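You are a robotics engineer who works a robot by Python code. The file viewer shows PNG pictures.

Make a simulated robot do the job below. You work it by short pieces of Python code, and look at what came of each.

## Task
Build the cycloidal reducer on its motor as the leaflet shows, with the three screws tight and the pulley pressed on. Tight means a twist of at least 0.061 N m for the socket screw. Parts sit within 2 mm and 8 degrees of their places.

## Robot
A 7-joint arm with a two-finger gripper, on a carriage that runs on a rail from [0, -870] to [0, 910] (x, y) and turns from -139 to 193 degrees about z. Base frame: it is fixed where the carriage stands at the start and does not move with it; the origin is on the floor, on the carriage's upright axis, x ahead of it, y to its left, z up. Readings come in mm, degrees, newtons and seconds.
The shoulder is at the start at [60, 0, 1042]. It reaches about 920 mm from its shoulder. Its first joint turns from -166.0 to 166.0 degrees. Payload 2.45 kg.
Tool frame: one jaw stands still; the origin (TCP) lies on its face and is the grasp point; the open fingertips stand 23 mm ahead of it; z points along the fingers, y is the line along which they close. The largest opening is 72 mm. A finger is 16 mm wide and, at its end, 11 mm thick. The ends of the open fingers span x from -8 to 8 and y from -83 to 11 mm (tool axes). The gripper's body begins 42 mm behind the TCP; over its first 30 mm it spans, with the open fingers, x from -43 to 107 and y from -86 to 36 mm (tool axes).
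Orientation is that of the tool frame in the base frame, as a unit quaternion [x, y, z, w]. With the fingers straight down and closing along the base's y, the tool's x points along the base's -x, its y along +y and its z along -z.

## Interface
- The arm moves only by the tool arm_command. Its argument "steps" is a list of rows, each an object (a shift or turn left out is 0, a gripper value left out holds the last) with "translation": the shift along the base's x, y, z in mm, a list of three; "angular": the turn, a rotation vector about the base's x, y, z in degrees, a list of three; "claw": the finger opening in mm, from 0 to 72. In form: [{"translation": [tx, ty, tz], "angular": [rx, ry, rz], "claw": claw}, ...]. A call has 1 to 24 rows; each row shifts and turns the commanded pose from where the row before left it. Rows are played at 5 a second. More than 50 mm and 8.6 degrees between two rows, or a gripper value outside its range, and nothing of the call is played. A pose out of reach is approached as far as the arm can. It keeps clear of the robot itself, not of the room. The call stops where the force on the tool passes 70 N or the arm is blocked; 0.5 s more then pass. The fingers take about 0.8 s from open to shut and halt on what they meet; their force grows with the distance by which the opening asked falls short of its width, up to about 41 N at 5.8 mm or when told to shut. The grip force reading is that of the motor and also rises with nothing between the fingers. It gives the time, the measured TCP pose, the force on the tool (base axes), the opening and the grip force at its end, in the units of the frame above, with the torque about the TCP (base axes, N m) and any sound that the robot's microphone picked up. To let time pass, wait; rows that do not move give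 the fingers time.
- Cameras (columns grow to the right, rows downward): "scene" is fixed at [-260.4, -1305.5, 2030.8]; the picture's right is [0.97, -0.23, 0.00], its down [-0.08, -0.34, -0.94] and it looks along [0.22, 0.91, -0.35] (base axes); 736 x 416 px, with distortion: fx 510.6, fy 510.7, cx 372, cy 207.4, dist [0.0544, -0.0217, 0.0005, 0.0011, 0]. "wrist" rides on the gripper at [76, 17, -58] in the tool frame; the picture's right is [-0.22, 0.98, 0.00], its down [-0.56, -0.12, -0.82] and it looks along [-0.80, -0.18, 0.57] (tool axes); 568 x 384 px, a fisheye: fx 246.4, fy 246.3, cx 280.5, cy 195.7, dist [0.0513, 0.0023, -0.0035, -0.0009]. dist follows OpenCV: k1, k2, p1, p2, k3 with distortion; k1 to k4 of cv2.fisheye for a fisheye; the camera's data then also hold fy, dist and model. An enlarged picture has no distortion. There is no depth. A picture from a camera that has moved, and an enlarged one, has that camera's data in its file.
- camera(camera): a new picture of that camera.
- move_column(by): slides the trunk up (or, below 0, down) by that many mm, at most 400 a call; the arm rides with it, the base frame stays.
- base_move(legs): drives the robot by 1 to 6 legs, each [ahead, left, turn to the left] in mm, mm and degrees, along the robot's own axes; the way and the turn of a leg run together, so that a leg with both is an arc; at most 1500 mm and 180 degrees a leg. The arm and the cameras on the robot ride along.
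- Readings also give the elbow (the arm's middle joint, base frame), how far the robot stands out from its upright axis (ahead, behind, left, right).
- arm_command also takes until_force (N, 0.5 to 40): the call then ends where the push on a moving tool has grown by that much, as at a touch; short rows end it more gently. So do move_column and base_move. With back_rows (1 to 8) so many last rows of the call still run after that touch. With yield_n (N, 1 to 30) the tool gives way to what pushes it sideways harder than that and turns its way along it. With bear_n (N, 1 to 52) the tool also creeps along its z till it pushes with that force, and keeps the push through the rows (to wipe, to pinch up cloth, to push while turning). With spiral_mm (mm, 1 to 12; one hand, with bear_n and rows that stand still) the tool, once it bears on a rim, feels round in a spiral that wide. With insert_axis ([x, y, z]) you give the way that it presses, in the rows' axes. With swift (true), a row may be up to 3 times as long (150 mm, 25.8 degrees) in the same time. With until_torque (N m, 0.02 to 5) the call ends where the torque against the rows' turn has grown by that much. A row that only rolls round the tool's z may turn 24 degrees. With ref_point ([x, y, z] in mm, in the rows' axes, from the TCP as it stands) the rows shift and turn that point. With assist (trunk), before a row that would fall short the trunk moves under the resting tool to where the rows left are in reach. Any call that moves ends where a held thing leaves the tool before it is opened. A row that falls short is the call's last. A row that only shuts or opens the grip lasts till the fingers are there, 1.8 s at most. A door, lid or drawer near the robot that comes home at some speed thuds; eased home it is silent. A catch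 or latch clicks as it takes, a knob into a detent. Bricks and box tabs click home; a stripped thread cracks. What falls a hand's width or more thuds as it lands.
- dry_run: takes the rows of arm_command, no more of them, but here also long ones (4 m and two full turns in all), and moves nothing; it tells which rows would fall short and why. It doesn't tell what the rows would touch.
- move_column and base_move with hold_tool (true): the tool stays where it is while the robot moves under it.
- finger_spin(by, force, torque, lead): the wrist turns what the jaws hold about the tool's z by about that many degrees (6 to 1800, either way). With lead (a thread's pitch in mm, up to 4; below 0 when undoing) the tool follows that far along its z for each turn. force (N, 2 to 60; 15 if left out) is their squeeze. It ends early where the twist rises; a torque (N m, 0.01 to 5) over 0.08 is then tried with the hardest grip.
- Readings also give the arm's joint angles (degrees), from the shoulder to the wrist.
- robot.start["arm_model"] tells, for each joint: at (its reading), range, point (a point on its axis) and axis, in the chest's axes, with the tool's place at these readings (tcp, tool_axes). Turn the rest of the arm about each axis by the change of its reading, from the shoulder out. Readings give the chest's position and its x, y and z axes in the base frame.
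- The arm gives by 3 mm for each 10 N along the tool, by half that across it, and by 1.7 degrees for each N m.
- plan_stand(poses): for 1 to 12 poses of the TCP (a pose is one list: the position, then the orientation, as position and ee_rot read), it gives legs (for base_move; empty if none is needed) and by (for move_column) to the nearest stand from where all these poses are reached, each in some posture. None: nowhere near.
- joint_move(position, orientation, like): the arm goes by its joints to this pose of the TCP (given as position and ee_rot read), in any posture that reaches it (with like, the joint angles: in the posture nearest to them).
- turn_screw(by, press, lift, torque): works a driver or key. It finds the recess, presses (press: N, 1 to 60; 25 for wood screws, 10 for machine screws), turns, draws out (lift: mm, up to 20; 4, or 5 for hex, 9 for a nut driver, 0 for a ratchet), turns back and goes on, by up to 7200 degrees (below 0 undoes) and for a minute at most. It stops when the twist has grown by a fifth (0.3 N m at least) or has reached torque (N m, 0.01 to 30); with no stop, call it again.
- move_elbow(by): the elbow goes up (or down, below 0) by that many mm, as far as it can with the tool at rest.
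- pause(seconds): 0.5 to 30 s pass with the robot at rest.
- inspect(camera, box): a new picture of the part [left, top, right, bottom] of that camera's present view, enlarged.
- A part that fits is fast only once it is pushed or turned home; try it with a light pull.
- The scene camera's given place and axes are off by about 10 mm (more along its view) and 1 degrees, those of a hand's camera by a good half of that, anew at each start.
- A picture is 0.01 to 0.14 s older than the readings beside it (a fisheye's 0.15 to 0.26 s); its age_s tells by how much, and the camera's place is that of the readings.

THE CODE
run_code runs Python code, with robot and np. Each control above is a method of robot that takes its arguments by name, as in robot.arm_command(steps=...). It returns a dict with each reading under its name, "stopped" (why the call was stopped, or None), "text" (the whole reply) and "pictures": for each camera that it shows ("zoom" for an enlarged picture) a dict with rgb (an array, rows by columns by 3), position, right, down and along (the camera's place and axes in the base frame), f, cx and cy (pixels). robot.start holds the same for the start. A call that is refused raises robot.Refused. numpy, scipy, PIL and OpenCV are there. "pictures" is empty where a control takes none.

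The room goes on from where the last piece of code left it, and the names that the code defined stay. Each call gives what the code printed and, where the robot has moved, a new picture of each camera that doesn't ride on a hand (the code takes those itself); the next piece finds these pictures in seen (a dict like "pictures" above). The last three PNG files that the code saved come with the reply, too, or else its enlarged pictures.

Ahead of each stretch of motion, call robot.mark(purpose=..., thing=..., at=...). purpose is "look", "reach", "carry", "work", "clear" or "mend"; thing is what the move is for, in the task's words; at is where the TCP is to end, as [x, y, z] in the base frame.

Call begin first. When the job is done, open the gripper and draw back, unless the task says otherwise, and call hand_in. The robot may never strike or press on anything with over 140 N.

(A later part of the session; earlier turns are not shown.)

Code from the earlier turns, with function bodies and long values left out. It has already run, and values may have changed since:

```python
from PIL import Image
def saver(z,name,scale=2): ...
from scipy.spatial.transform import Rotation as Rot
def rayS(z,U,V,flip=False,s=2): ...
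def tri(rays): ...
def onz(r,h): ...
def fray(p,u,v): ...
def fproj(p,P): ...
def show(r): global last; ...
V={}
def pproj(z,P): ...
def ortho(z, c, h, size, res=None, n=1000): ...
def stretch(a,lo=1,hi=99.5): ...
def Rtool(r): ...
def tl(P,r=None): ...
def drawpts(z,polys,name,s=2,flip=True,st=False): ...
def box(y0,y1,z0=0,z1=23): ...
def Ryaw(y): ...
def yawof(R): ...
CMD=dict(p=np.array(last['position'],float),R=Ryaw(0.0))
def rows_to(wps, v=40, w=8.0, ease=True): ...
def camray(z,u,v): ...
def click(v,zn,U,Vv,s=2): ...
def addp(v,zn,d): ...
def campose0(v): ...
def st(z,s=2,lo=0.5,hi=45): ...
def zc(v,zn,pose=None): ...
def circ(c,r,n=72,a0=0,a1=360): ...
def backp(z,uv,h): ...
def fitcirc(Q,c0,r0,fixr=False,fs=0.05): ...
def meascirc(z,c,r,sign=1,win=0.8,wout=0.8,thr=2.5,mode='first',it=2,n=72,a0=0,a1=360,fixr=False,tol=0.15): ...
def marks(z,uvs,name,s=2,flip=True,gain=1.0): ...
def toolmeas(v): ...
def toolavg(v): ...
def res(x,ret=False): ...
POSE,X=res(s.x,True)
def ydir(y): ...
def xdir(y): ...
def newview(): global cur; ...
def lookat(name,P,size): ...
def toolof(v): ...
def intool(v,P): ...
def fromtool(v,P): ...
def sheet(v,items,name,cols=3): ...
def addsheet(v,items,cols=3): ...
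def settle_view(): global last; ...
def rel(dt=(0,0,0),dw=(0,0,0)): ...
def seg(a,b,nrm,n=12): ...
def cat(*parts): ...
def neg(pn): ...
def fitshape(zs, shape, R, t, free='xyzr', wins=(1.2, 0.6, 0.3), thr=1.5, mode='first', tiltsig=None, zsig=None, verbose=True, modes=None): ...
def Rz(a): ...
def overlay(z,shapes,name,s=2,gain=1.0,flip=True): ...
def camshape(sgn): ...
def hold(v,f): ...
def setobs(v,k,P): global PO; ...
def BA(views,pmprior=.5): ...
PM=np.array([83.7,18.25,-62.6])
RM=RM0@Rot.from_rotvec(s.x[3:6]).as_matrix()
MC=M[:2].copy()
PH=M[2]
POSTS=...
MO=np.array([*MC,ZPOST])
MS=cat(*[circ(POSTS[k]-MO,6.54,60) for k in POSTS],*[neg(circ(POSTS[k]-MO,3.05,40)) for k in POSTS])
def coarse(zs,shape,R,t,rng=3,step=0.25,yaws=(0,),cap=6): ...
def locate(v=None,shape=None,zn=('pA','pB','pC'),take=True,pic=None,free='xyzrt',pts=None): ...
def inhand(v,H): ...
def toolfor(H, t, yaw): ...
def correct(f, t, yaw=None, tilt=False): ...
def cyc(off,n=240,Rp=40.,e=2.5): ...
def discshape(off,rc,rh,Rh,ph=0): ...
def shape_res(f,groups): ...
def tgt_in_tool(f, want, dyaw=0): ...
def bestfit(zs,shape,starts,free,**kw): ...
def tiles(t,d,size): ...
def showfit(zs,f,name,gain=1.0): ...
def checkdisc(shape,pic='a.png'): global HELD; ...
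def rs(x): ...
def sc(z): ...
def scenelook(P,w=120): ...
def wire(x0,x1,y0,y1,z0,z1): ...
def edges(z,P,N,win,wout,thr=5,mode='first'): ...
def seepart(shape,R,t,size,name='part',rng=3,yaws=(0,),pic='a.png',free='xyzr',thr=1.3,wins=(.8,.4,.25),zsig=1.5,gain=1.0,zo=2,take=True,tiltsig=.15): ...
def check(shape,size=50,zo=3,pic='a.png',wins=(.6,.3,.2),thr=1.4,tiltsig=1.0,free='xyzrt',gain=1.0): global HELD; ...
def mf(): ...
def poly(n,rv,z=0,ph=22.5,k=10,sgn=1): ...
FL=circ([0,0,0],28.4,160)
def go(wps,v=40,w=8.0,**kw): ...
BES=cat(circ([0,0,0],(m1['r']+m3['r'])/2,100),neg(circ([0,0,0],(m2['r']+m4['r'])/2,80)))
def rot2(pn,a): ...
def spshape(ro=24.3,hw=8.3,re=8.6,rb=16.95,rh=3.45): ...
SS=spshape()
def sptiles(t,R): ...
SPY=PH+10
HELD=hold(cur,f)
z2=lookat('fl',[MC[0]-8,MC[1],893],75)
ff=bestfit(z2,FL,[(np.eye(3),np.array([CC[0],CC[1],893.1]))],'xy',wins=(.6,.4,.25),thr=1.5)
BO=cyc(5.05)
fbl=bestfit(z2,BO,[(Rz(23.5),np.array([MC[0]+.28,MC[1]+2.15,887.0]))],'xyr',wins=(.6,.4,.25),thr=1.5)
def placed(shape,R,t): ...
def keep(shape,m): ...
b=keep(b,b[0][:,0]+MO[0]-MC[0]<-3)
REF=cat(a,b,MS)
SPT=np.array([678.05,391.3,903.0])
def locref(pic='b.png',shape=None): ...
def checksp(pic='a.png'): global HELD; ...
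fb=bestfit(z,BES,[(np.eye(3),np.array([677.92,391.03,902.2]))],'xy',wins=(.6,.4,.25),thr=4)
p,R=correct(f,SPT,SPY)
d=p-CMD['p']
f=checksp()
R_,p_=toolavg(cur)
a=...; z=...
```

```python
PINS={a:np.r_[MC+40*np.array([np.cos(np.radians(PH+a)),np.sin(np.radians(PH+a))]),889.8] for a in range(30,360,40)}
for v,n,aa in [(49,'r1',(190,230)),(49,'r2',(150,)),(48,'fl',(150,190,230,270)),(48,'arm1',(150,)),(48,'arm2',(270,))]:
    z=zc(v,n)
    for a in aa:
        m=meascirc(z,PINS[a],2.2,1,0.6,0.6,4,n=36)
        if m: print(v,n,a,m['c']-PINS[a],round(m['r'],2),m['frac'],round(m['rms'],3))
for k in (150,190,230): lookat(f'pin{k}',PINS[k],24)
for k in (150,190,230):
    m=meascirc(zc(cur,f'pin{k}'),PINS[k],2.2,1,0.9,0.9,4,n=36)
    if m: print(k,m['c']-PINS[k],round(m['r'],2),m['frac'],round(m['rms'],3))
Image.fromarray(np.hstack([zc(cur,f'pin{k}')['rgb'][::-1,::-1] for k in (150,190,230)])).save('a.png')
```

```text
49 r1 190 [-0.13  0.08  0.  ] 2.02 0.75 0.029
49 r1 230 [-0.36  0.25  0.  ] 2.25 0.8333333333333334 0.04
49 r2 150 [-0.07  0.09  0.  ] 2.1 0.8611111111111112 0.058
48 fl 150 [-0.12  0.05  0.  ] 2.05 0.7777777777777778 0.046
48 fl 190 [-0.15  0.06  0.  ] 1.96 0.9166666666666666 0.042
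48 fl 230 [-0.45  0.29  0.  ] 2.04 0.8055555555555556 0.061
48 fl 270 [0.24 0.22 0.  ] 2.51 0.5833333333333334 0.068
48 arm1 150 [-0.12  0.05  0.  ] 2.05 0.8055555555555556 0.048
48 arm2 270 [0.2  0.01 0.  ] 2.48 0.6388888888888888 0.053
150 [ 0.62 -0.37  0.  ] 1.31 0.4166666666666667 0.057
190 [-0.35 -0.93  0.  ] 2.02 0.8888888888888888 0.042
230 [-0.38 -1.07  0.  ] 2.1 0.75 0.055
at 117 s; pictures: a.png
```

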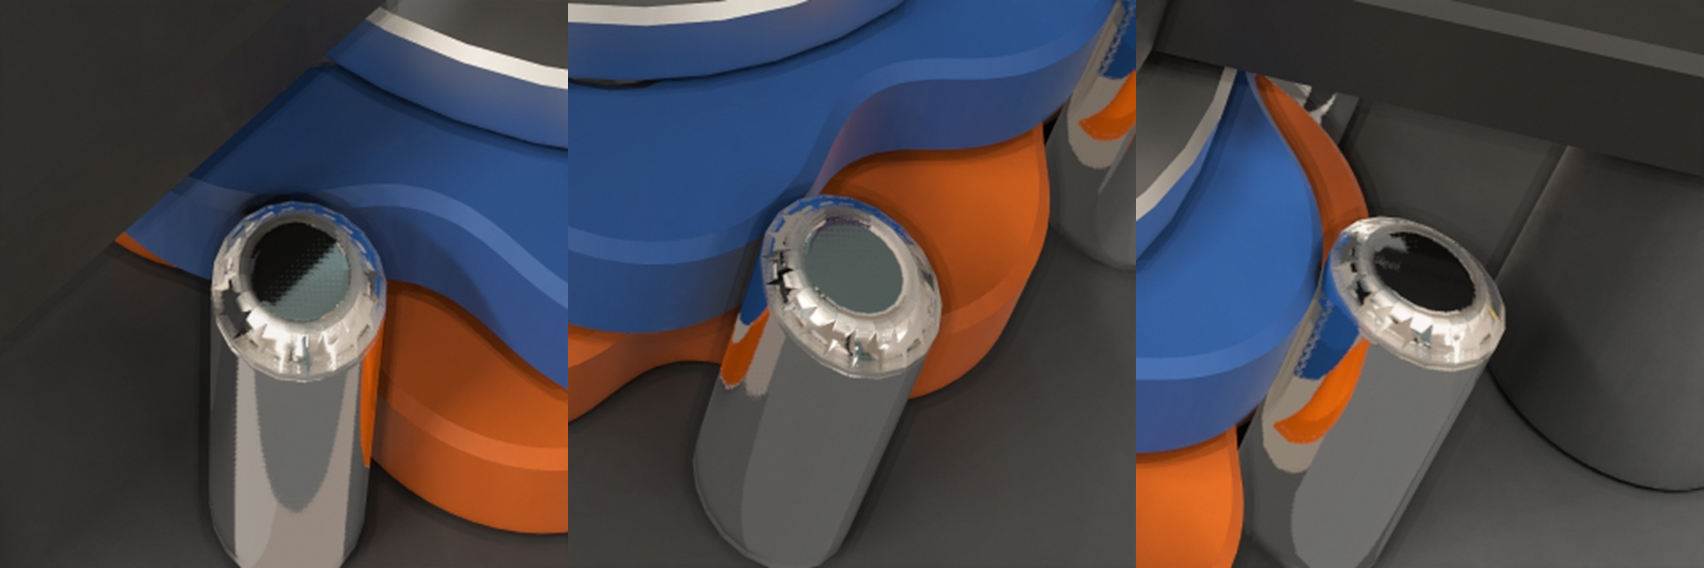

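```python
def pinshape(aa,zp=889.4,r=2.02): return cat(*[circ(np.r_[PINS[a][:2],zp]-MO,r,30) for a in aa])
def footshape(v,names,zf=867.7,r=7.0):
    out=[]
    for k in names:
        d=POSE[v][1][:2]-POSTS[k][:2]; a=np.degrees(np.arctan2(d[1],d[0])); out.append(circ(np.r_[POSTS[k][:2],zf]-MO,r,30,a-60,a+60))
    return cat(*out)
for sh,nm in [(pinshape((150,190,230)),'pins'),(footshape(48,('pB','pC')),'feet')]:
    g=fitshape([zc(48,'fl')] if nm=='pins' else [zc(48,'pB'),zc(48,'pC')],sh,np.eye(3),MO,'xyzr',wins=(.5,.3,.2),thr=2); print(nm,g['t']-MO)
lookat('fB',np.r_[POSTS['pB'][:2],870],36); lookat('fC',np.r_[POSTS['pC'][:2],870],36)
zs=[zc(cur,k) for k in ('pin150','pin190','pin230','fB','fC')]
sh=cat(pinshape((150,190,230)),footshape(cur,('pB','pC')))
R1,t1=coarse(zs,sh,np.eye(3),MO,3,.25)
g=bestfit(zs,sh,[(R1,t1),(np.eye(3),MO+[-.2,-1,0]),(np.eye(3),MO+[-.2,-1,-.7]),(np.eye(3),MO+[-.2,-1,.7])],'xyzr',wins=(.6,.4,.25,.2),thr=2); print(g['t']-MO); showfit(zs,g,'a.png',1.5)
```

```text
fit t [678.29 391.31 894.67] tilt [0. 0.] yaw -0.24 in 68 / 90 rms 0.064
pins [ 0.11 -0.23 -0.34]
fit t [678.27 391.64 895.32] tilt [0. 0.] yaw 0.01 in 52 / 120 rms 0.033
feet [0.09 0.1  0.31]
best fit t [677.95 390.49 895.57] tilt [0. 0.] yaw -0.12 in 145 / 167 rms 0.041 [120. 121. 122. 121.]
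[-0.23 -1.05  0.56]
at 117 s; pictures: a.png
```

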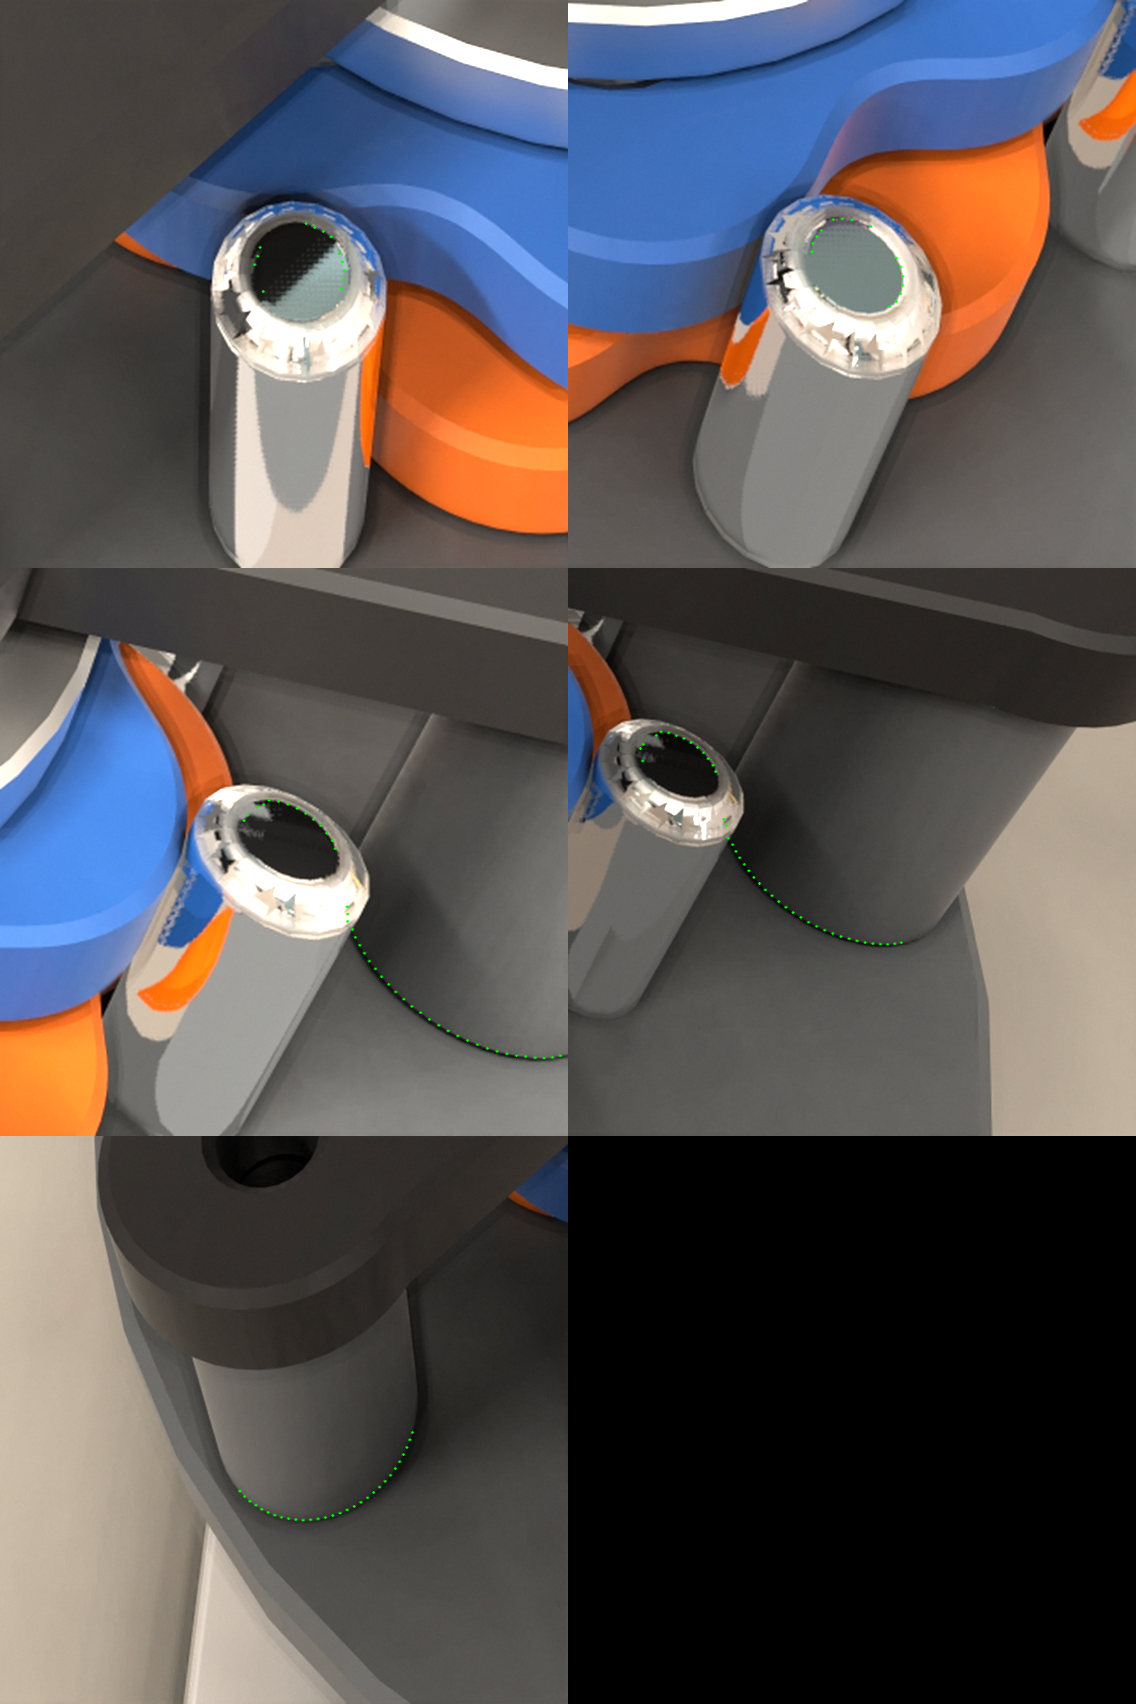

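```python
def applyfix(g,v=None):
    v=v or cur; Rc,pc=POSE[v]; POSE[v]=(g['R'].T@Rc,g['R'].T@(pc-g['t'])+MO)
sh=cat(pinshape((150,190,230),889.3),footshape(cur,('pB','pC'),868.0))
g=bestfit(zs,sh,[(g['R'],g['t']),(np.eye(3),MO+[-.2,-1,.3])],'xyzr',wins=(.5,.3,.2),thr=2); print(g['t']-MO)
applyfix(g)
R,t=inhand(cur,HELD); print(t,t[:2]-MC,Rot.from_matrix(R).as_euler('xyz',degrees=True))
for k,i in (('pA',0),('pC',1),('pB',2)): print(k,t+R@Rz(120*i)@[55,0,0]-POSTS[k])
z=lookat('hC',np.r_[POSTS['pC'][:2],900],14); saver(z,'a.png')
z=lookat('be',[MC[0],MC[1],905],40)
fb=bestfit(z,BES,[(np.eye(3),np.array([677.92,391.03,902.2])),(np.eye(3),np.array([678.1,391.4,902.2]))],'xy',wins=(.6,.4,.25),thr=4)
marks(z,fb['uv'],'c.png')
```

```text
best fit t [677.94 390.48 895.28] tilt [0. 0.] yaw -0.12 in 170 / 175 rms 0.048 [133. 133.]
[-0.24 -1.06  0.27]
[677.6  391.51 903.13] [-0.58 -0.03] [-0.08 -0.12 10.56]
pA [-0.67  0.28  8.23]
pC [-0.81 -0.26  7.99]
pB [-0.26 -0.11  8.13]
best fit t [677.9  391.27 902.2 ] tilt [0. 0.] yaw 0.00 in 150 / 153 rms 0.031 [132. 132.]
at 117 s; pictures: a.png, c.png
```

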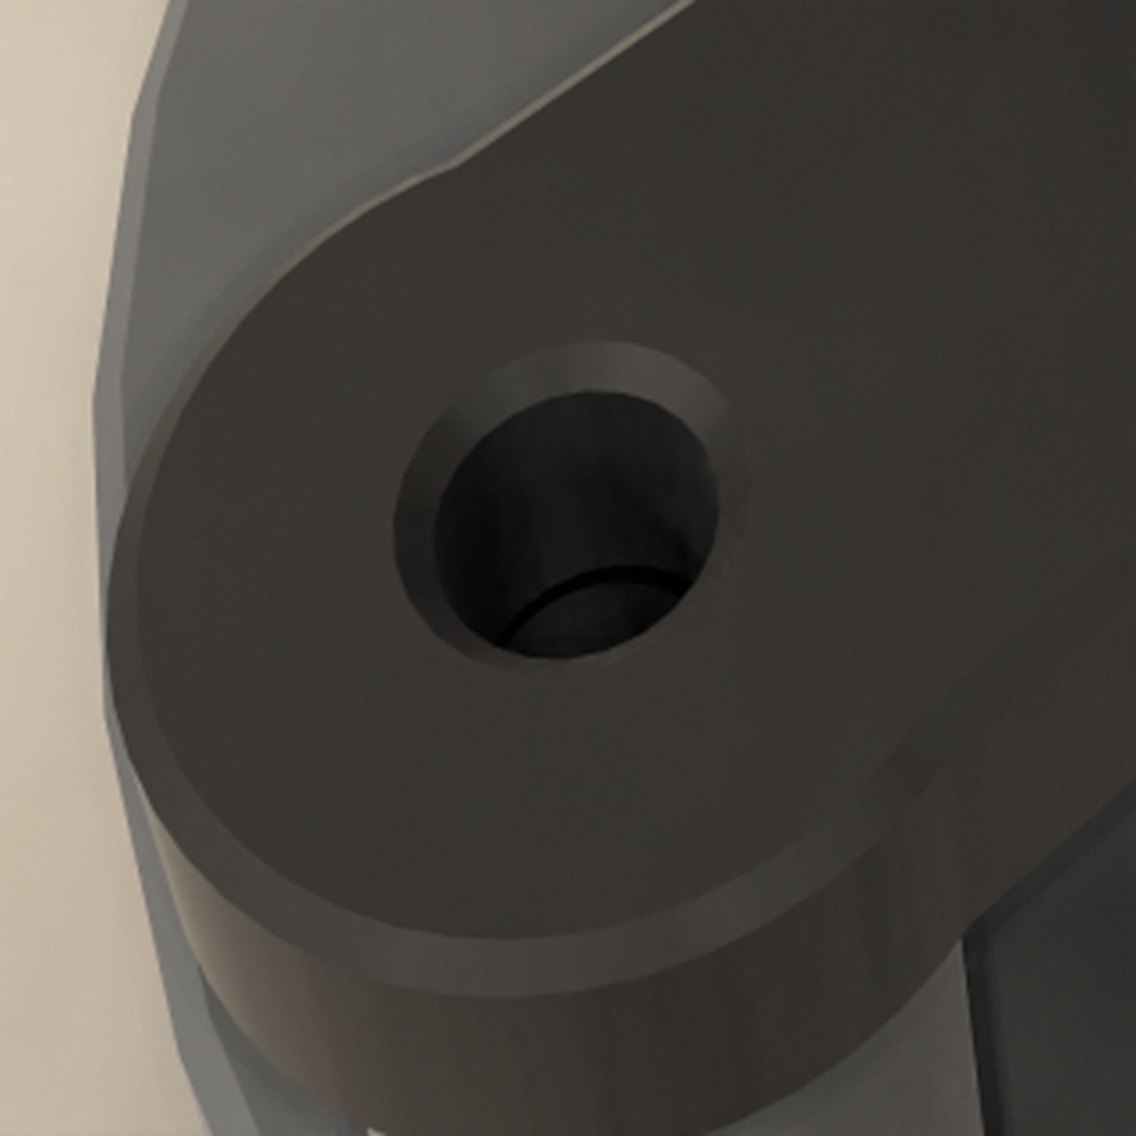

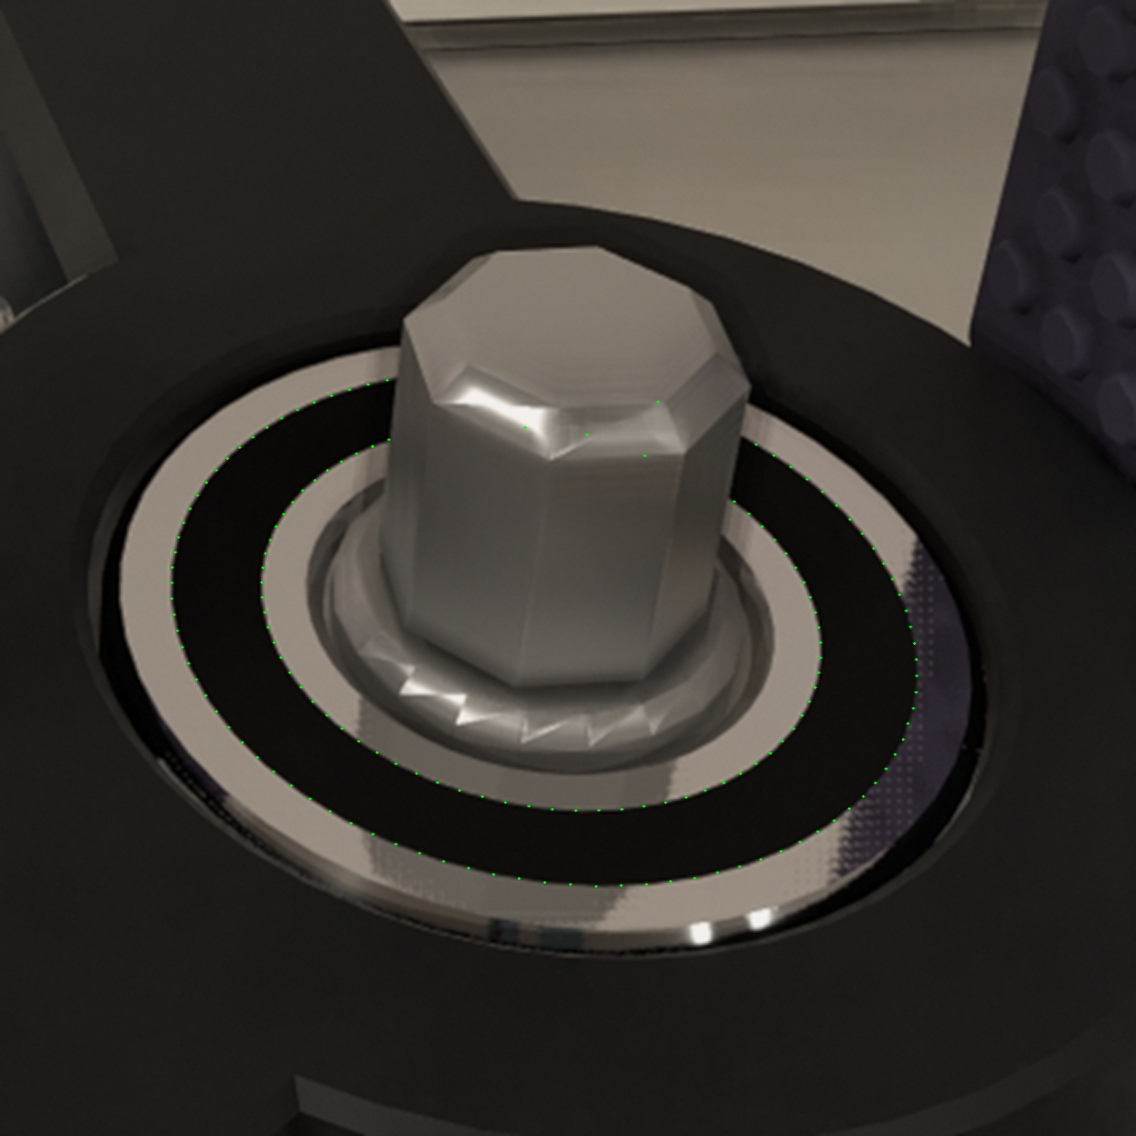

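```python
def locpins(aa=(150,190,230),feet=('pB','pC'),pic=None,free='xyzr'):
    zs=[lookat(f'pin{k}',PINS[k],24) for k in aa]+[lookat('f'+k,np.r_[POSTS[k][:2],870],36) for k in feet]
    sh=cat(pinshape(aa,889.3),footshape(cur,feet,868.0)) if feet else pinshape(aa,889.3)
    R1,t1=coarse(zs,sh,np.eye(3),MO,3,.25)
    g=bestfit(zs,sh,[(R1,t1),(R1,t1+[0,0,.7]),(R1,t1-[0,0,.7]),(np.eye(3),MO+[-.2,-1,0])],free,wins=(.6,.4,.25,.2),thr=2)
    print('motor seen at',g['t']-MO,g['yaw']); applyfix(g)
    if pic: showfit(zs,g,pic,1.5)
    Rt,pt=toolof(cur); print('  tool at',pt,'cmd-true',V[cur]['cmd'][0]-pt,'yaw %.2f'%yawof(Rt)); return g
def sprep(R,t):
    print('spider',t,t[:2]-MC,Rot.from_matrix(R).as_euler('xyz',degrees=True))
    for k,i in (('pA',0),('pC',1),('pB',2)): print(' ',k,t+R@Rz(120*i)@[55,0,0]-POSTS[k])
go([(CMD['p']+[0.6,0,0.9],Rz(-0.25)@CMD['R'],None,0.6)])
settle_view(); locpins(); f=checksp(); sprep(f['R'],f['t'])
```

```text
t 117.4 pos [679.2, 413.8, 920.6] rot [-0.091, 0.996, -0.002, 0.0] F [-0.4, -0.3, 2.5] T [0.03, 0.11, 0.01] w 47.0 g 23.0 
  J [-6.4, 51.0, -2.9, 76.1, -14.1, 62.1, -24.1] stopped None
   ["joints allow a turn about the tool's z of: [290.0, -170.0]"]
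  cmd [677.51 415.06 920.72] read-cmd [ 1.69 -1.26 -0.12]
view 51 read [679.2 413.7 920.6] cam [679.94 412.55 922.33] cmd [677.51 415.06 920.72] rot-cmd [-0.23 -0.02  0.5 ] [-0.26  0.15  0.52]
best fit t [678.58 389.3  894.61] tilt [0. 0.] yaw -0.09 in 156 / 177 rms 0.049 [121. 120. 120. 104.]
motor seen at [ 0.4  -2.23 -0.4 ] -0.08734244550482476
  tool at [679.13 415.36 921.86] cmd-true [-1.62 -0.31 -1.14] yaw 10.53
best fit t [678.51 391.25 903.07] tilt [-0.09 -0.06] yaw 10.57 in 368 / 414 rms 0.057 [252.]
in hand [  4.98 -23.51  18.9 ] yaw rel 0.033672606235940705
spider [678.51 391.25 903.07] [ 0.33 -0.28] [-0.09 -0.06 10.57]
  pA [0.24 0.04 8.11]
  pC [ 0.1  -0.52  7.95]
  pB [ 0.66 -0.37  8.1 ]
at 118 s; pictures: scene, a.png
```

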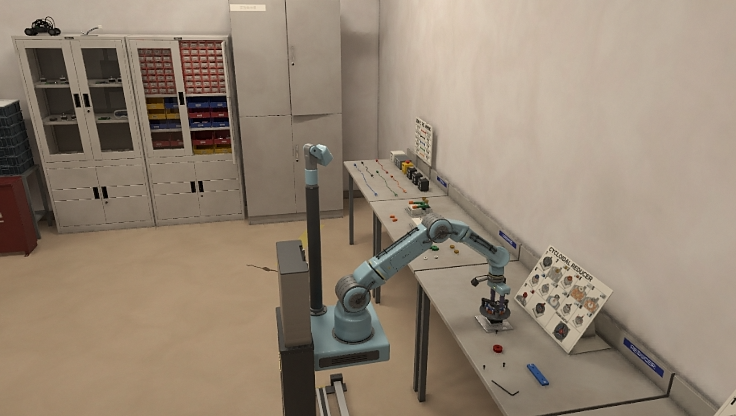

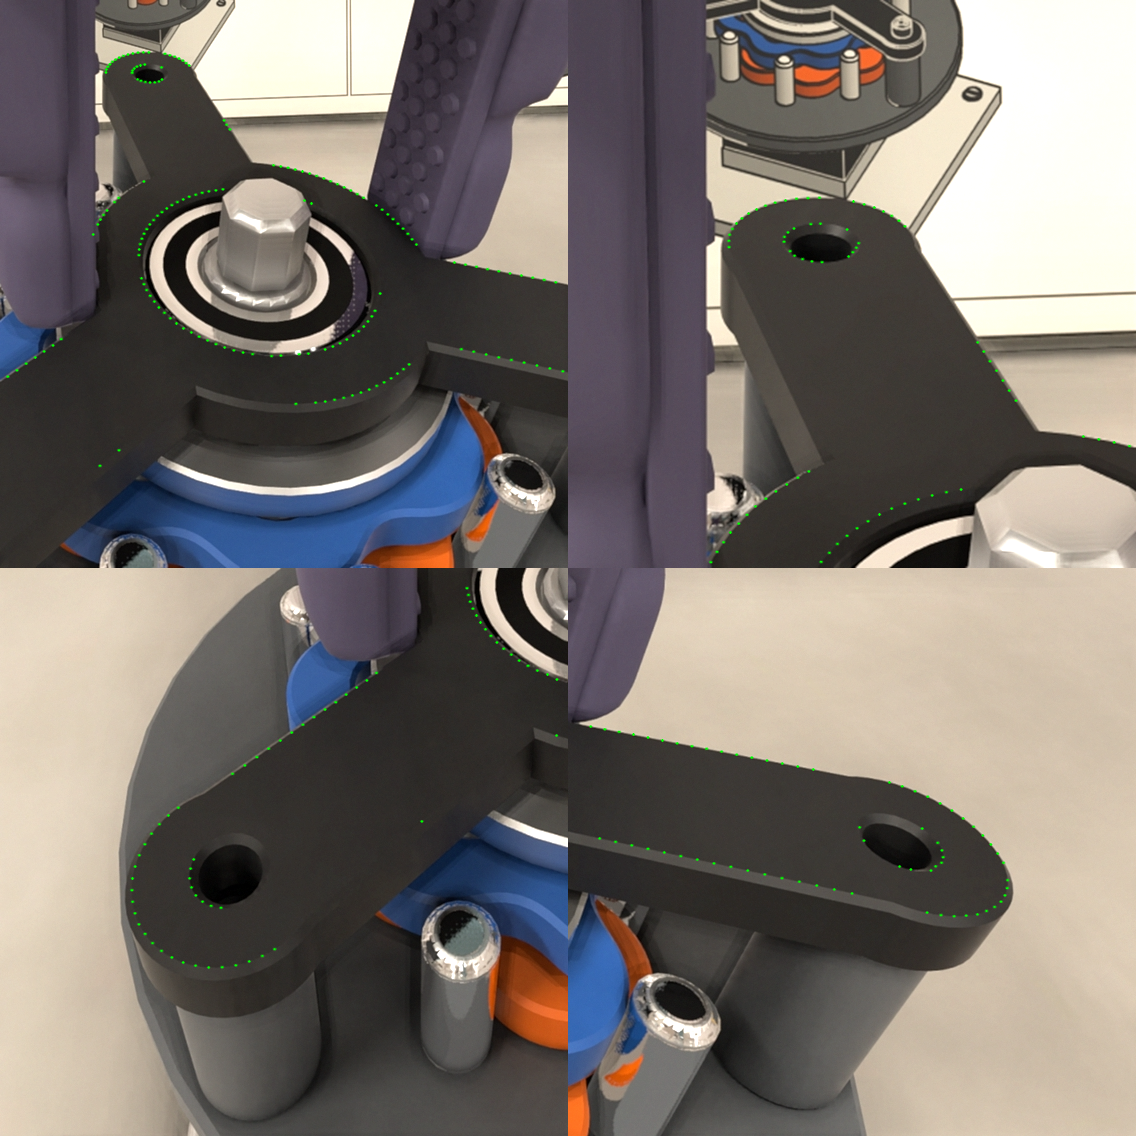

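```python
sC=np.array([657.4,320.3,818.3])
def Rtilt(yaw,th):
    R=Ryaw(yaw); 
    # tilt about the closing axis so that the tool's +x side (camera) goes down
    for s in (1,-1):
        Rr=Rot.from_rotvec(s*th*R[:,1],degrees=True).as_matrix()@R
        if Rr[2,0]*np.sign(th)<0: return Rr
RC=Rtilt(73.7,30); print(RC)
want=np.array([1.0,-5.3,19.5])  # head centre in tool
hc=sC-[0,0,2.5]
pg=hc-RC@want; print(pg)
def box(x0,x1,y0,y1,z0,z1,s=2.5):
    g=np.stack(np.meshgrid(np.linspace(x0,x1,int((x1-x0)/s)+2),np.linspace(y0,y1,int((y1-y0)/s)+2),np.linspace(z0,z1,int((z1-z0)/s)+2)),-1).reshape(-1,3); return g
def hand(w):
    return dict(f1=box(-8,8,0,11,-10,23),f1b=box(-10,10,0,16,-44,-10),f2=box(-8,8,-w-11,-w,-10,23),f2b=box(-10,10,-w-16,-w,-44,-10),body=box(-21,21,-78,28,-78,-42,4),bbox=box(-43,-20,-17,17,-85,-48,4),cam=box(20,107,-8,40,-92,-50,4),fl=box(-38,38,-38,38,-200,-78,6))
def dcyl(P,c,r,z0,z1):
    a=np.hypot(P[:,0]-c[0],P[:,1]-c[1])-r; b=np.maximum(z0-P[:,2],P[:,2]-z1)
    return np.where((a<0)&(b<0),np.maximum(a,b),np.hypot(np.maximum(a,0),np.maximum(b,0)))
def dbox(P,lo,hi):
    q=np.maximum(np.array(lo)-P,P-np.array(hi)); return np.linalg.norm(np.maximum(q,0),axis=1)+np.minimum(q.max(1),0)
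OBS=dict(table=lambda P:P[:,2]-801.5,plate=lambda P:dcyl(P,MC,64.3,861,868),core=lambda P:dcyl(P,MC,44,800,890),hub=lambda P:dcyl(P,MC,25,890,903),stub=lambda P:dcyl(P,MC,6,900,915.2),
 base=lambda P:dbox(P,[618,331,800],[738,452,809]),pul=lambda P:dcyl(P,[612.4,217.8],18.5,800,816))
for k in POSTS:
    OBS[k]=(lambda c:lambda P:np.minimum(dcyl(P,c,7,867,895),np.min([dcyl(P,MC+(c[:2]-MC)*s,9.4,895,903.1) for s in (1,.85,.7,.55)],0)))(POSTS[k])
def clear(p,R,w,lim=12,skip=()):
    out=[]
    for hn,P in hand(w).items():
        Q=P@R.T+p
        for on,fn in OBS.items():
            if on in skip: continue
            d=fn(Q).min()
            if d<lim: out.append((round(float(d),1),hn,on))
    return sorted(out)
for th in (24,27,30):
    Rr=Rtilt(73.7,th); print(th,clear(hc-Rr@want,Rr,16,25))
pH=pg-RC[:,2]*22
wps=[(CMD['p']+[0,1,32],None),(np.array([655,300,950.]),Rtilt(65,22)),(pH+[0,-8,25],RC),(pH,RC),(pg,RC)]
rows,_,_=rows_to(wps,100,25)
print(robot.dry_run(steps=rows)['text'])
```

```text
[[-0.24 -0.96  0.14]
 [-0.83  0.28  0.48]
 [-0.5  -0.   -0.87]]
[649.82 313.26 833.19]
24 [(-1.4, 'bbox', 'pB'), (5.3, 'f1', 'base'), (8.3, 'f1', 'table'), (8.3, 'f2', 'table'), (8.5, 'f2', 'base'), (16.6, 'f1b', 'plate'), (17.1, 'f2b', 'plate'), (17.2, 'body', 'pB'), (18.3, 'bbox', 'core'), (19.7, 'body', 'plate'), (20.1, 'f1', 'plate'), (20.2, 'cam', 'pul'), (20.5, 'f2', 'plate'), (20.8, 'f1', 'core'), (21.1, 'f1b', 'pB'), (21.4, 'f2', 'core'), (22.5, 'fl', 'pB'), (23.9, 'bbox', 'plate'), (24.3, 'f2b', 'pB')]
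27 [(1.3, 'bbox', 'pB'), (5.4, 'f1', 'base'), (8.0, 'f1', 'table'), (8.0, 'f2', 'table'), (9.0, 'f2', 'base'), (13.6, 'cam', 'pul'), (18.5, 'f1b', 'plate'), (19.0, 'f2b', 'plate'), (20.6, 'body', 'pB'), (20.8, 'f1', 'core'), (21.4, 'f1', 'plate'), (21.5, 'f2', 'core'), (21.8, 'f2', 'plate'), (22.2, 'body', 'plate'), (22.4, 'bbox', 'core'), (23.3, 'f1b', 'pB')]
30 [(5.5, 'bbox', 'pB'), (5.5, 'f1', 'base'), (7.0, 'cam', 'pul'), (7.8, 'f1', 'table'), (7.8, 'f2', 'table'), (9.4, 'f2', 'base'), (20.3, 'f1b', 'plate'), (20.8, 'f2b', 'plate'), (20.9, 'f1', 'core'), (21.5, 'cam', 'table'), (21.5, 'f2', 'core'), (22.8, 'f1', 'plate'), (23.2, 'f2', 'plate'), (24.0, 'body', 'pB'), (24.8, 'body', 'plate')]
every row is in reach
at 118 s; pictures: scene
```

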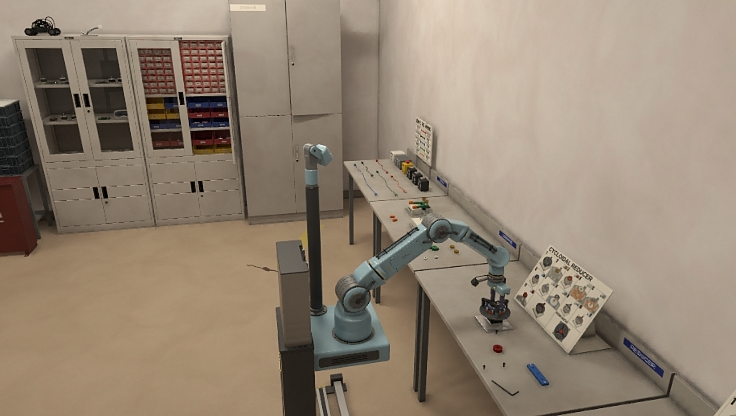

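```python
for yw in (75,85,90,100,110):
    for th in (28,30,32):
        Rr=Rtilt(yw,th); print(yw,th,clear(hc-Rr@want,Rr,16,20)[:7])
saver(scenelook([650,290,830],260),'a.png') if False else None
```

```text
75 28 [(2.8, 'bbox', 'pB'), (5.6, 'f1', 'base'), (7.9, 'f1', 'table'), (7.9, 'f2', 'table'), (9.0, 'f2', 'base'), (11.4, 'cam', 'pul'), (19.2, 'f1b', 'plate')]
75 30 [(5.6, 'bbox', 'pB'), (5.7, 'f1', 'base'), (7.0, 'cam', 'pul'), (7.8, 'f1', 'table'), (7.8, 'f2', 'table'), (9.3, 'f2', 'base')]
75 32 [(2.6, 'cam', 'pul'), (5.8, 'f1', 'base'), (7.6, 'f1', 'table'), (7.6, 'f2', 'table'), (8.4, 'bbox', 'pB'), (9.6, 'f2', 'base'), (17.1, 'cam', 'table')]
85 28 [(3.0, 'bbox', 'pB'), (6.9, 'f1', 'base'), (7.9, 'f1', 'table'), (7.9, 'f2', 'table'), (8.0, 'f2', 'base'), (11.5, 'cam', 'pul'), (17.7, 'f2b', 'plate')]
85 30 [(5.8, 'bbox', 'pB'), (7.0, 'f1', 'base'), (7.3, 'cam', 'pul'), (7.8, 'f1', 'table'), (7.8, 'f2', 'table'), (8.2, 'f2', 'base'), (19.0, 'f2b', 'plate')]
85 32 [(3.4, 'cam', 'pul'), (7.2, 'f1', 'base'), (7.6, 'f1', 'table'), (7.6, 'f2', 'table'), (8.5, 'f2', 'base'), (8.6, 'bbox', 'pB'), (17.1, 'cam', 'table')]
90 28 [(3.0, 'bbox', 'pB'), (7.5, 'f1', 'base'), (7.5, 'f2', 'base'), (7.9, 'f1', 'table'), (7.9, 'f2', 'table'), (12.5, 'cam', 'pul'), (16.4, 'f2b', 'plate')]
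90 30 [(5.8, 'bbox', 'pB'), (7.8, 'f1', 'base'), (7.8, 'f1', 'table'), (7.8, 'f2', 'base'), (7.8, 'f2', 'table'), (8.9, 'cam', 'pul'), (17.6, 'f2b', 'plate')]
90 32 [(5.2, 'cam', 'pul'), (7.6, 'f1', 'table'), (7.6, 'f2', 'table'), (8.0, 'f1', 'base'), (8.0, 'f2', 'base'), (8.6, 'bbox', 'pB'), (17.1, 'cam', 'table')]
100 28 [(2.3, 'bbox', 'pB'), (5.8, 'f2', 'base'), (7.9, 'f1', 'table'), (7.9, 'f2', 'table'), (8.0, 'f1', 'base'), (12.4, 'f2b', 'plate'), (14.0, 'f2', 'core')]
100 30 [(5.1, 'bbox', 'pB'), (5.9, 'f2', 'base'), (7.8, 'f1', 'table'), (7.8, 'f2', 'table'), (8.3, 'f1', 'base'), (13.8, 'f2b', 'plate'), (14.1, 'f2', 'core')]
100 32 [(6.0, 'f2', 'base'), (7.6, 'f1', 'table'), (7.6, 'f2', 'table'), (7.9, 'bbox', 'pB'), (8.5, 'f1', 'base'), (13.4, 'cam', 'pul'), (14.1, 'f2', 'core')]
110 28 [(1.0, 'bbox', 'pB'), (4.1, 'f2', 'base'), (7.9, 'f1', 'table'), (7.9, 'f2', 'table'), (8.1, 'f2b', 'plate'), (8.7, 'f1', 'base'), (10.9, 'f2', 'core')]
110 30 [(3.8, 'bbox', 'pB'), (4.1, 'f2', 'base'), (7.8, 'f1', 'table'), (7.8, 'f2', 'table'), (8.9, 'f1', 'base'), (9.6, 'f2b', 'plate'), (11.0, 'f2', 'core')]
110 32 [(4.1, 'f2', 'base'), (6.6, 'bbox', 'pB'), (7.6, 'f1', 'table'), (7.6, 'f2', 'table'), (9.2, 'f1', 'base'), (10.9, 'f2b', 'plate'), (11.0, 'f2', 'core')]
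at 118 s; pictures: none, as the robot has not moved
```

```python
robot.mark(purpose='clear',thing='three-armed bracket',at=[float(x) for x in CMD['p']+[0,2,30]])
Rn=Rz(-0.3)@CMD['R']
p1=rel((0,0.7,0),(-0.1,0,0)); p2=rel((0,1.2,0)); p3=rel((0,2.4,0))
go([(p1,Rn,None),(p2,None,53),(p3,None,53),(p3+[0,0,8],None,53,8),(p3+[0,0,30],None,53,22)])
settle_view(); locpins()
def seesp(pic='a.png',t=None,R=None):
    t=np.array([MC[0],MC[1],903.05]) if t is None else t; R=Rz(SPY) if R is None else R
    zs=sptiles(t,R); R1,t1=coarse(zs,SS,R,t,2,.25,(-.5,0,.5))
    f=bestfit(zs,SS,[(R,t),(R1,t1)],'xyr',wins=(.6,.4,.2),thr=1.3)
    if pic: showfit(zs,f,pic,1.6)
    sprep(f['R'],f['t']); return f
fs=seesp()
```

```text
t 119.6 pos [677.8, 417.2, 948.4] rot [-0.089, 0.996, -0.001, -0.001] F [1.3, 0.1, 1.1] T [0.0, -0.04, 0.0] w 53.2 g 0.1 
  J [-6.8, 48.7, -3.2, 75.3, -15.2, 65.8, -24.6] stopped None
   ["joints allow a turn about the tool's z of: [290.0, -170.0]"]
  cmd [677.1  417.42 950.72] read-cmd [ 0.7  -0.22 -2.32]
view 52 read [677.7 417.3 948.5] cam [678.23 417.42 950.35] cmd [677.1  417.42 950.72] rot-cmd [-0.12  0.1   0.69] [-0.19  0.12  0.43]
best fit t [677.98 390.43 894.31] tilt [0. 0.] yaw -0.02 in 160 / 193 rms 0.053 [119. 120. 119. 119.]
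motor seen at [-0.2  -1.11 -0.71] -0.022930872180452047
  tool at [678.16 418.47 950.13] cmd-true [-1.06 -1.04  0.59] yaw 10.22
best fit t [678.5  391.44 903.05] tilt [0. 0.] yaw 10.07 in 358 / 422 rms 0.056 [252. 254.]
spider [678.5  391.44 903.05] [ 0.32 -0.1 ] [ 0.    0.   10.07]
  pA [ 0.32 -0.24  8.04]
  pC [ 0.45 -0.03  8.04]
  pB [ 0.2  -0.02  8.04]
at 120 s; pictures: scene, a.png
```

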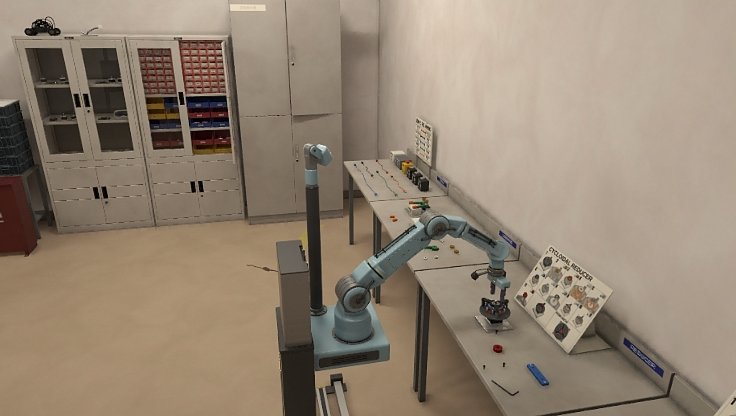

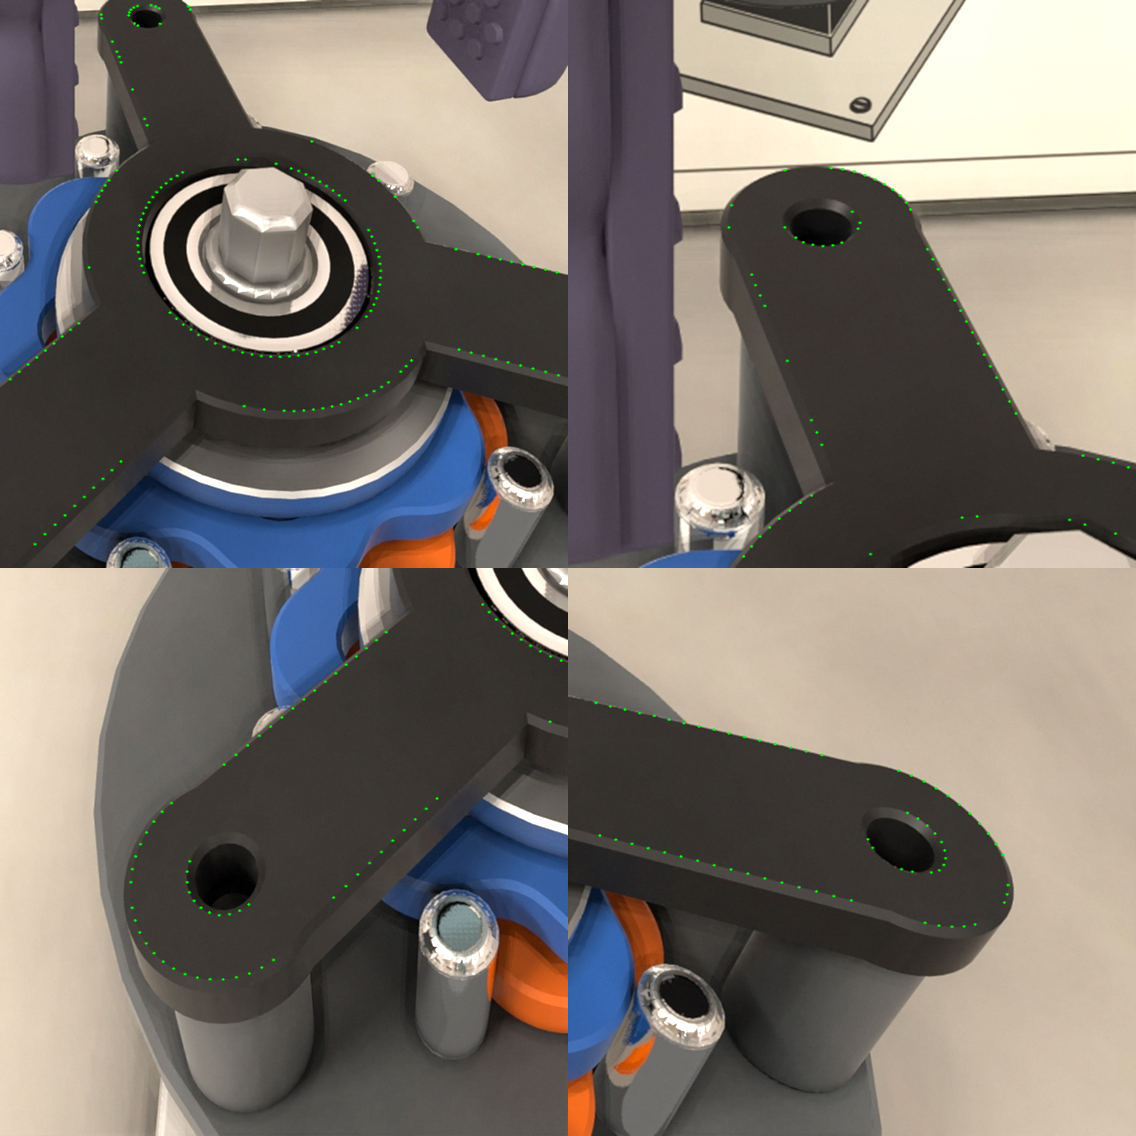

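```python
SPF=(fs['R'].copy(),fs['t'].copy())
z=lookat('stub',[MC[0],MC[1],912],22)
im=ortho(z,[MC[0],MC[1]],915.1,9,n=900) if False else None
saver(z,'a.png')
z=lookat('sC',sC-[0,0,6],40); saver(z,'b.png')
RC=Rtilt(94,30); pg=hc-RC@want; pH=pg-RC[:,2]*20+[0,-2,0]
wps=[(np.array([664,340,956.]),Rtilt(50,12),16),(np.array([654,292,925.]),Rtilt(84,24),16),(pH+[0,-6,22],RC,16),(pH,RC,16,14)]
def pathclear(wps,w,lim=10,skip=()):
    rows,_,_=rows_to(wps,15,4); p=CMD['p'].copy(); R=CMD['R'].copy(); best={}
    for r in rows:
        p=p+r['translation']; R=Rot.from_rotvec(r['angular'],degrees=True).as_matrix()@R
        for d,h,o in clear(p,R,r.get('claw',w),lim,skip):
            if d<best.get((h,o),(99,))[0]: best[(h,o)]=(d,np.round(p))
    for k,v in best.items(): print(k,v)
pathclear(wps,16,14)
print(robot.dry_run(steps=rows_to(wps,100,25)[0])['text'])
```

```text
('f2', 'stub') (12.7, array([676., 410., 951.]))
('f1', 'stub') (14.0, array([674., 396., 952.]))
every row is in reach
at 120 s; pictures: scene, a.png, b.png
```

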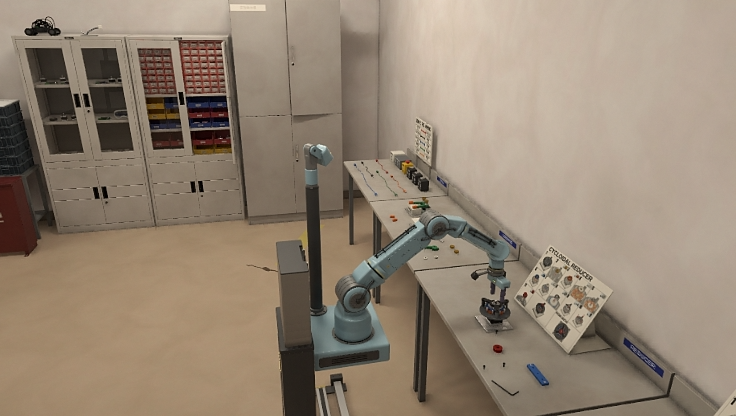

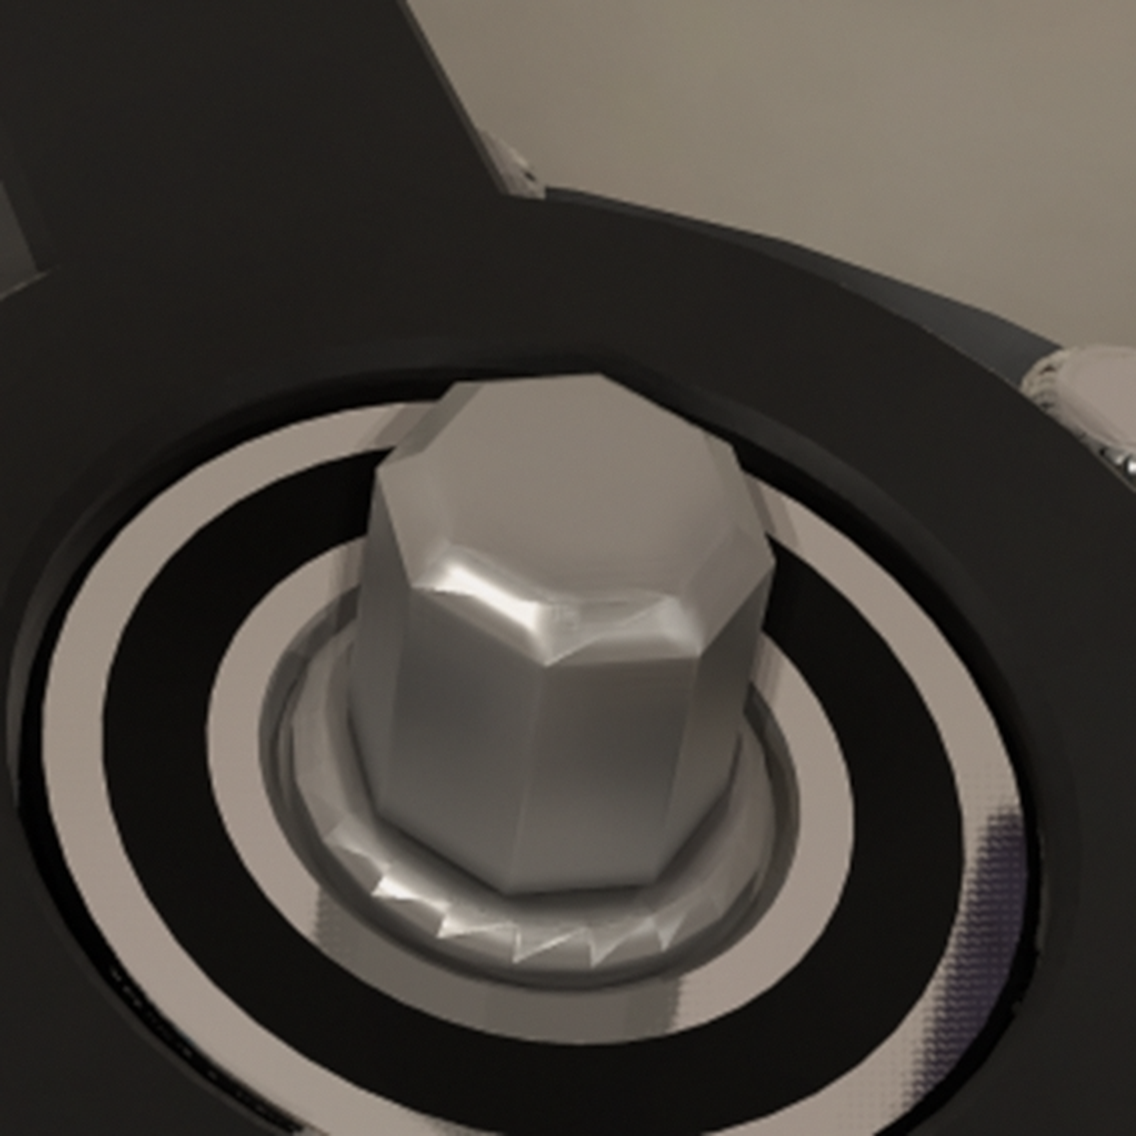

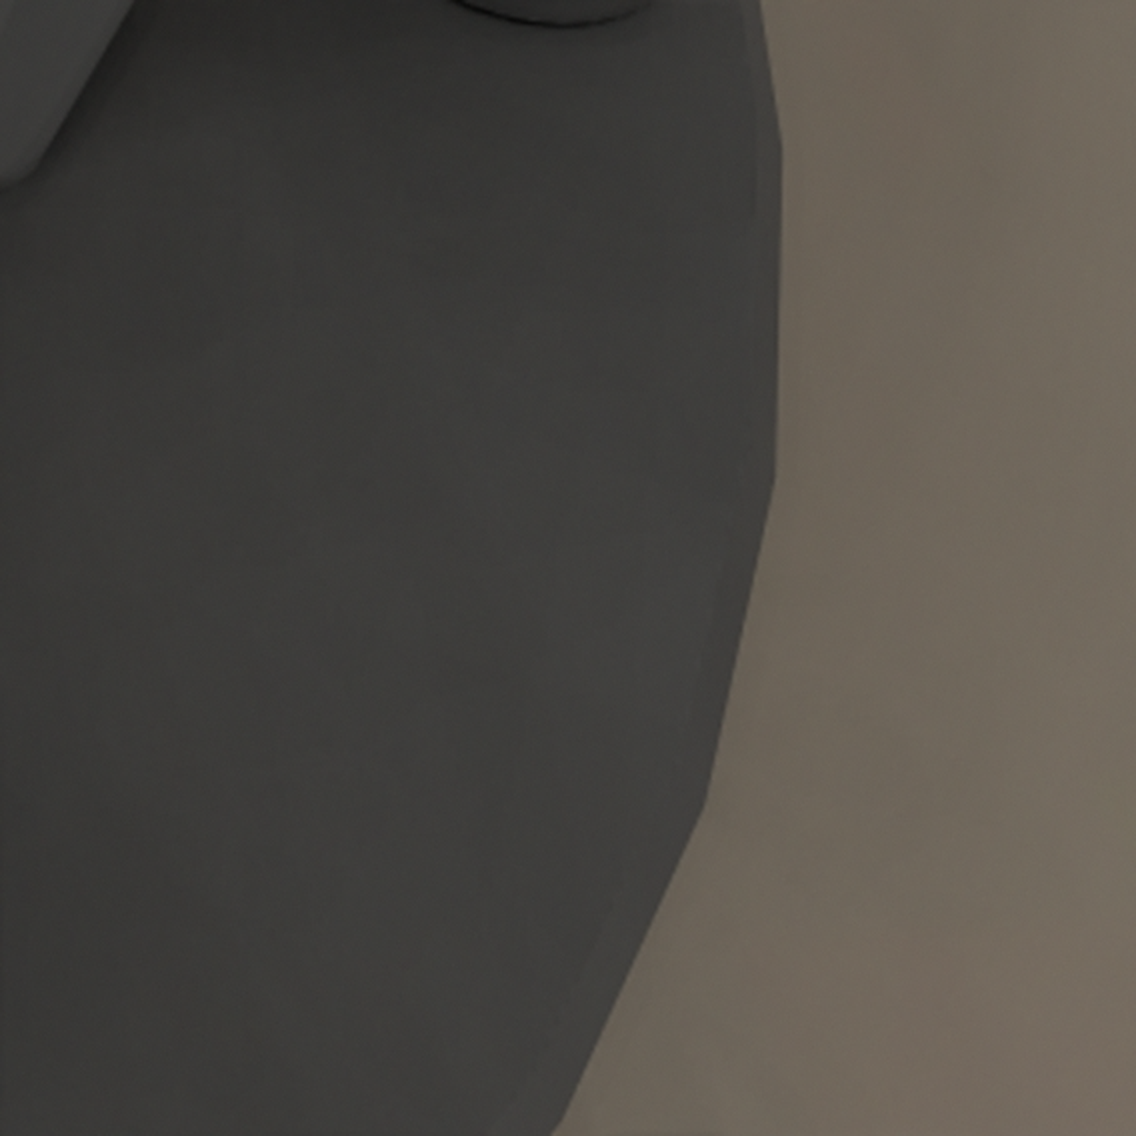

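```python
robot.mark(purpose='reach',thing='socket screw beside the motor',at=[float(x) for x in pg])
go(wps)
settle_view()
Image.fromarray(V[cur]['raw']['rgb'][::-1,::-1]).resize((1136,768),Image.LANCZOS).save('a.png')
z=lookat('sC',sC-[0,0,6],32); saver(z,'b.png')
```

```text
t 123.4 pos [655.1, 298.2, 849.8] rot [0.709, -0.656, -0.19, -0.176] F [-0.2, -0.3, -0.1] T [-0.03, -0.02, -0.01] w 16.3 g 0.0 
  J [32.8, 64.6, 34.2, 76.8, -19.4, 62.2, -123.0] stopped None
   ["joints allow a turn about the tool's z of: [360.0, -70.0]"]
  cmd [653.43 299.09 850.51] read-cmd [ 1.67 -0.89 -0.71]
view 53 read [655.2 298.1 850.2] cam [657.99 295.35 849.83] cmd [653.43 299.09 850.51] rot-cmd [-0.13 -0.18  0.4 ] [-0.08 -0.12  0.26]
at 124 s; pictures: scene, a.png, b.png
```

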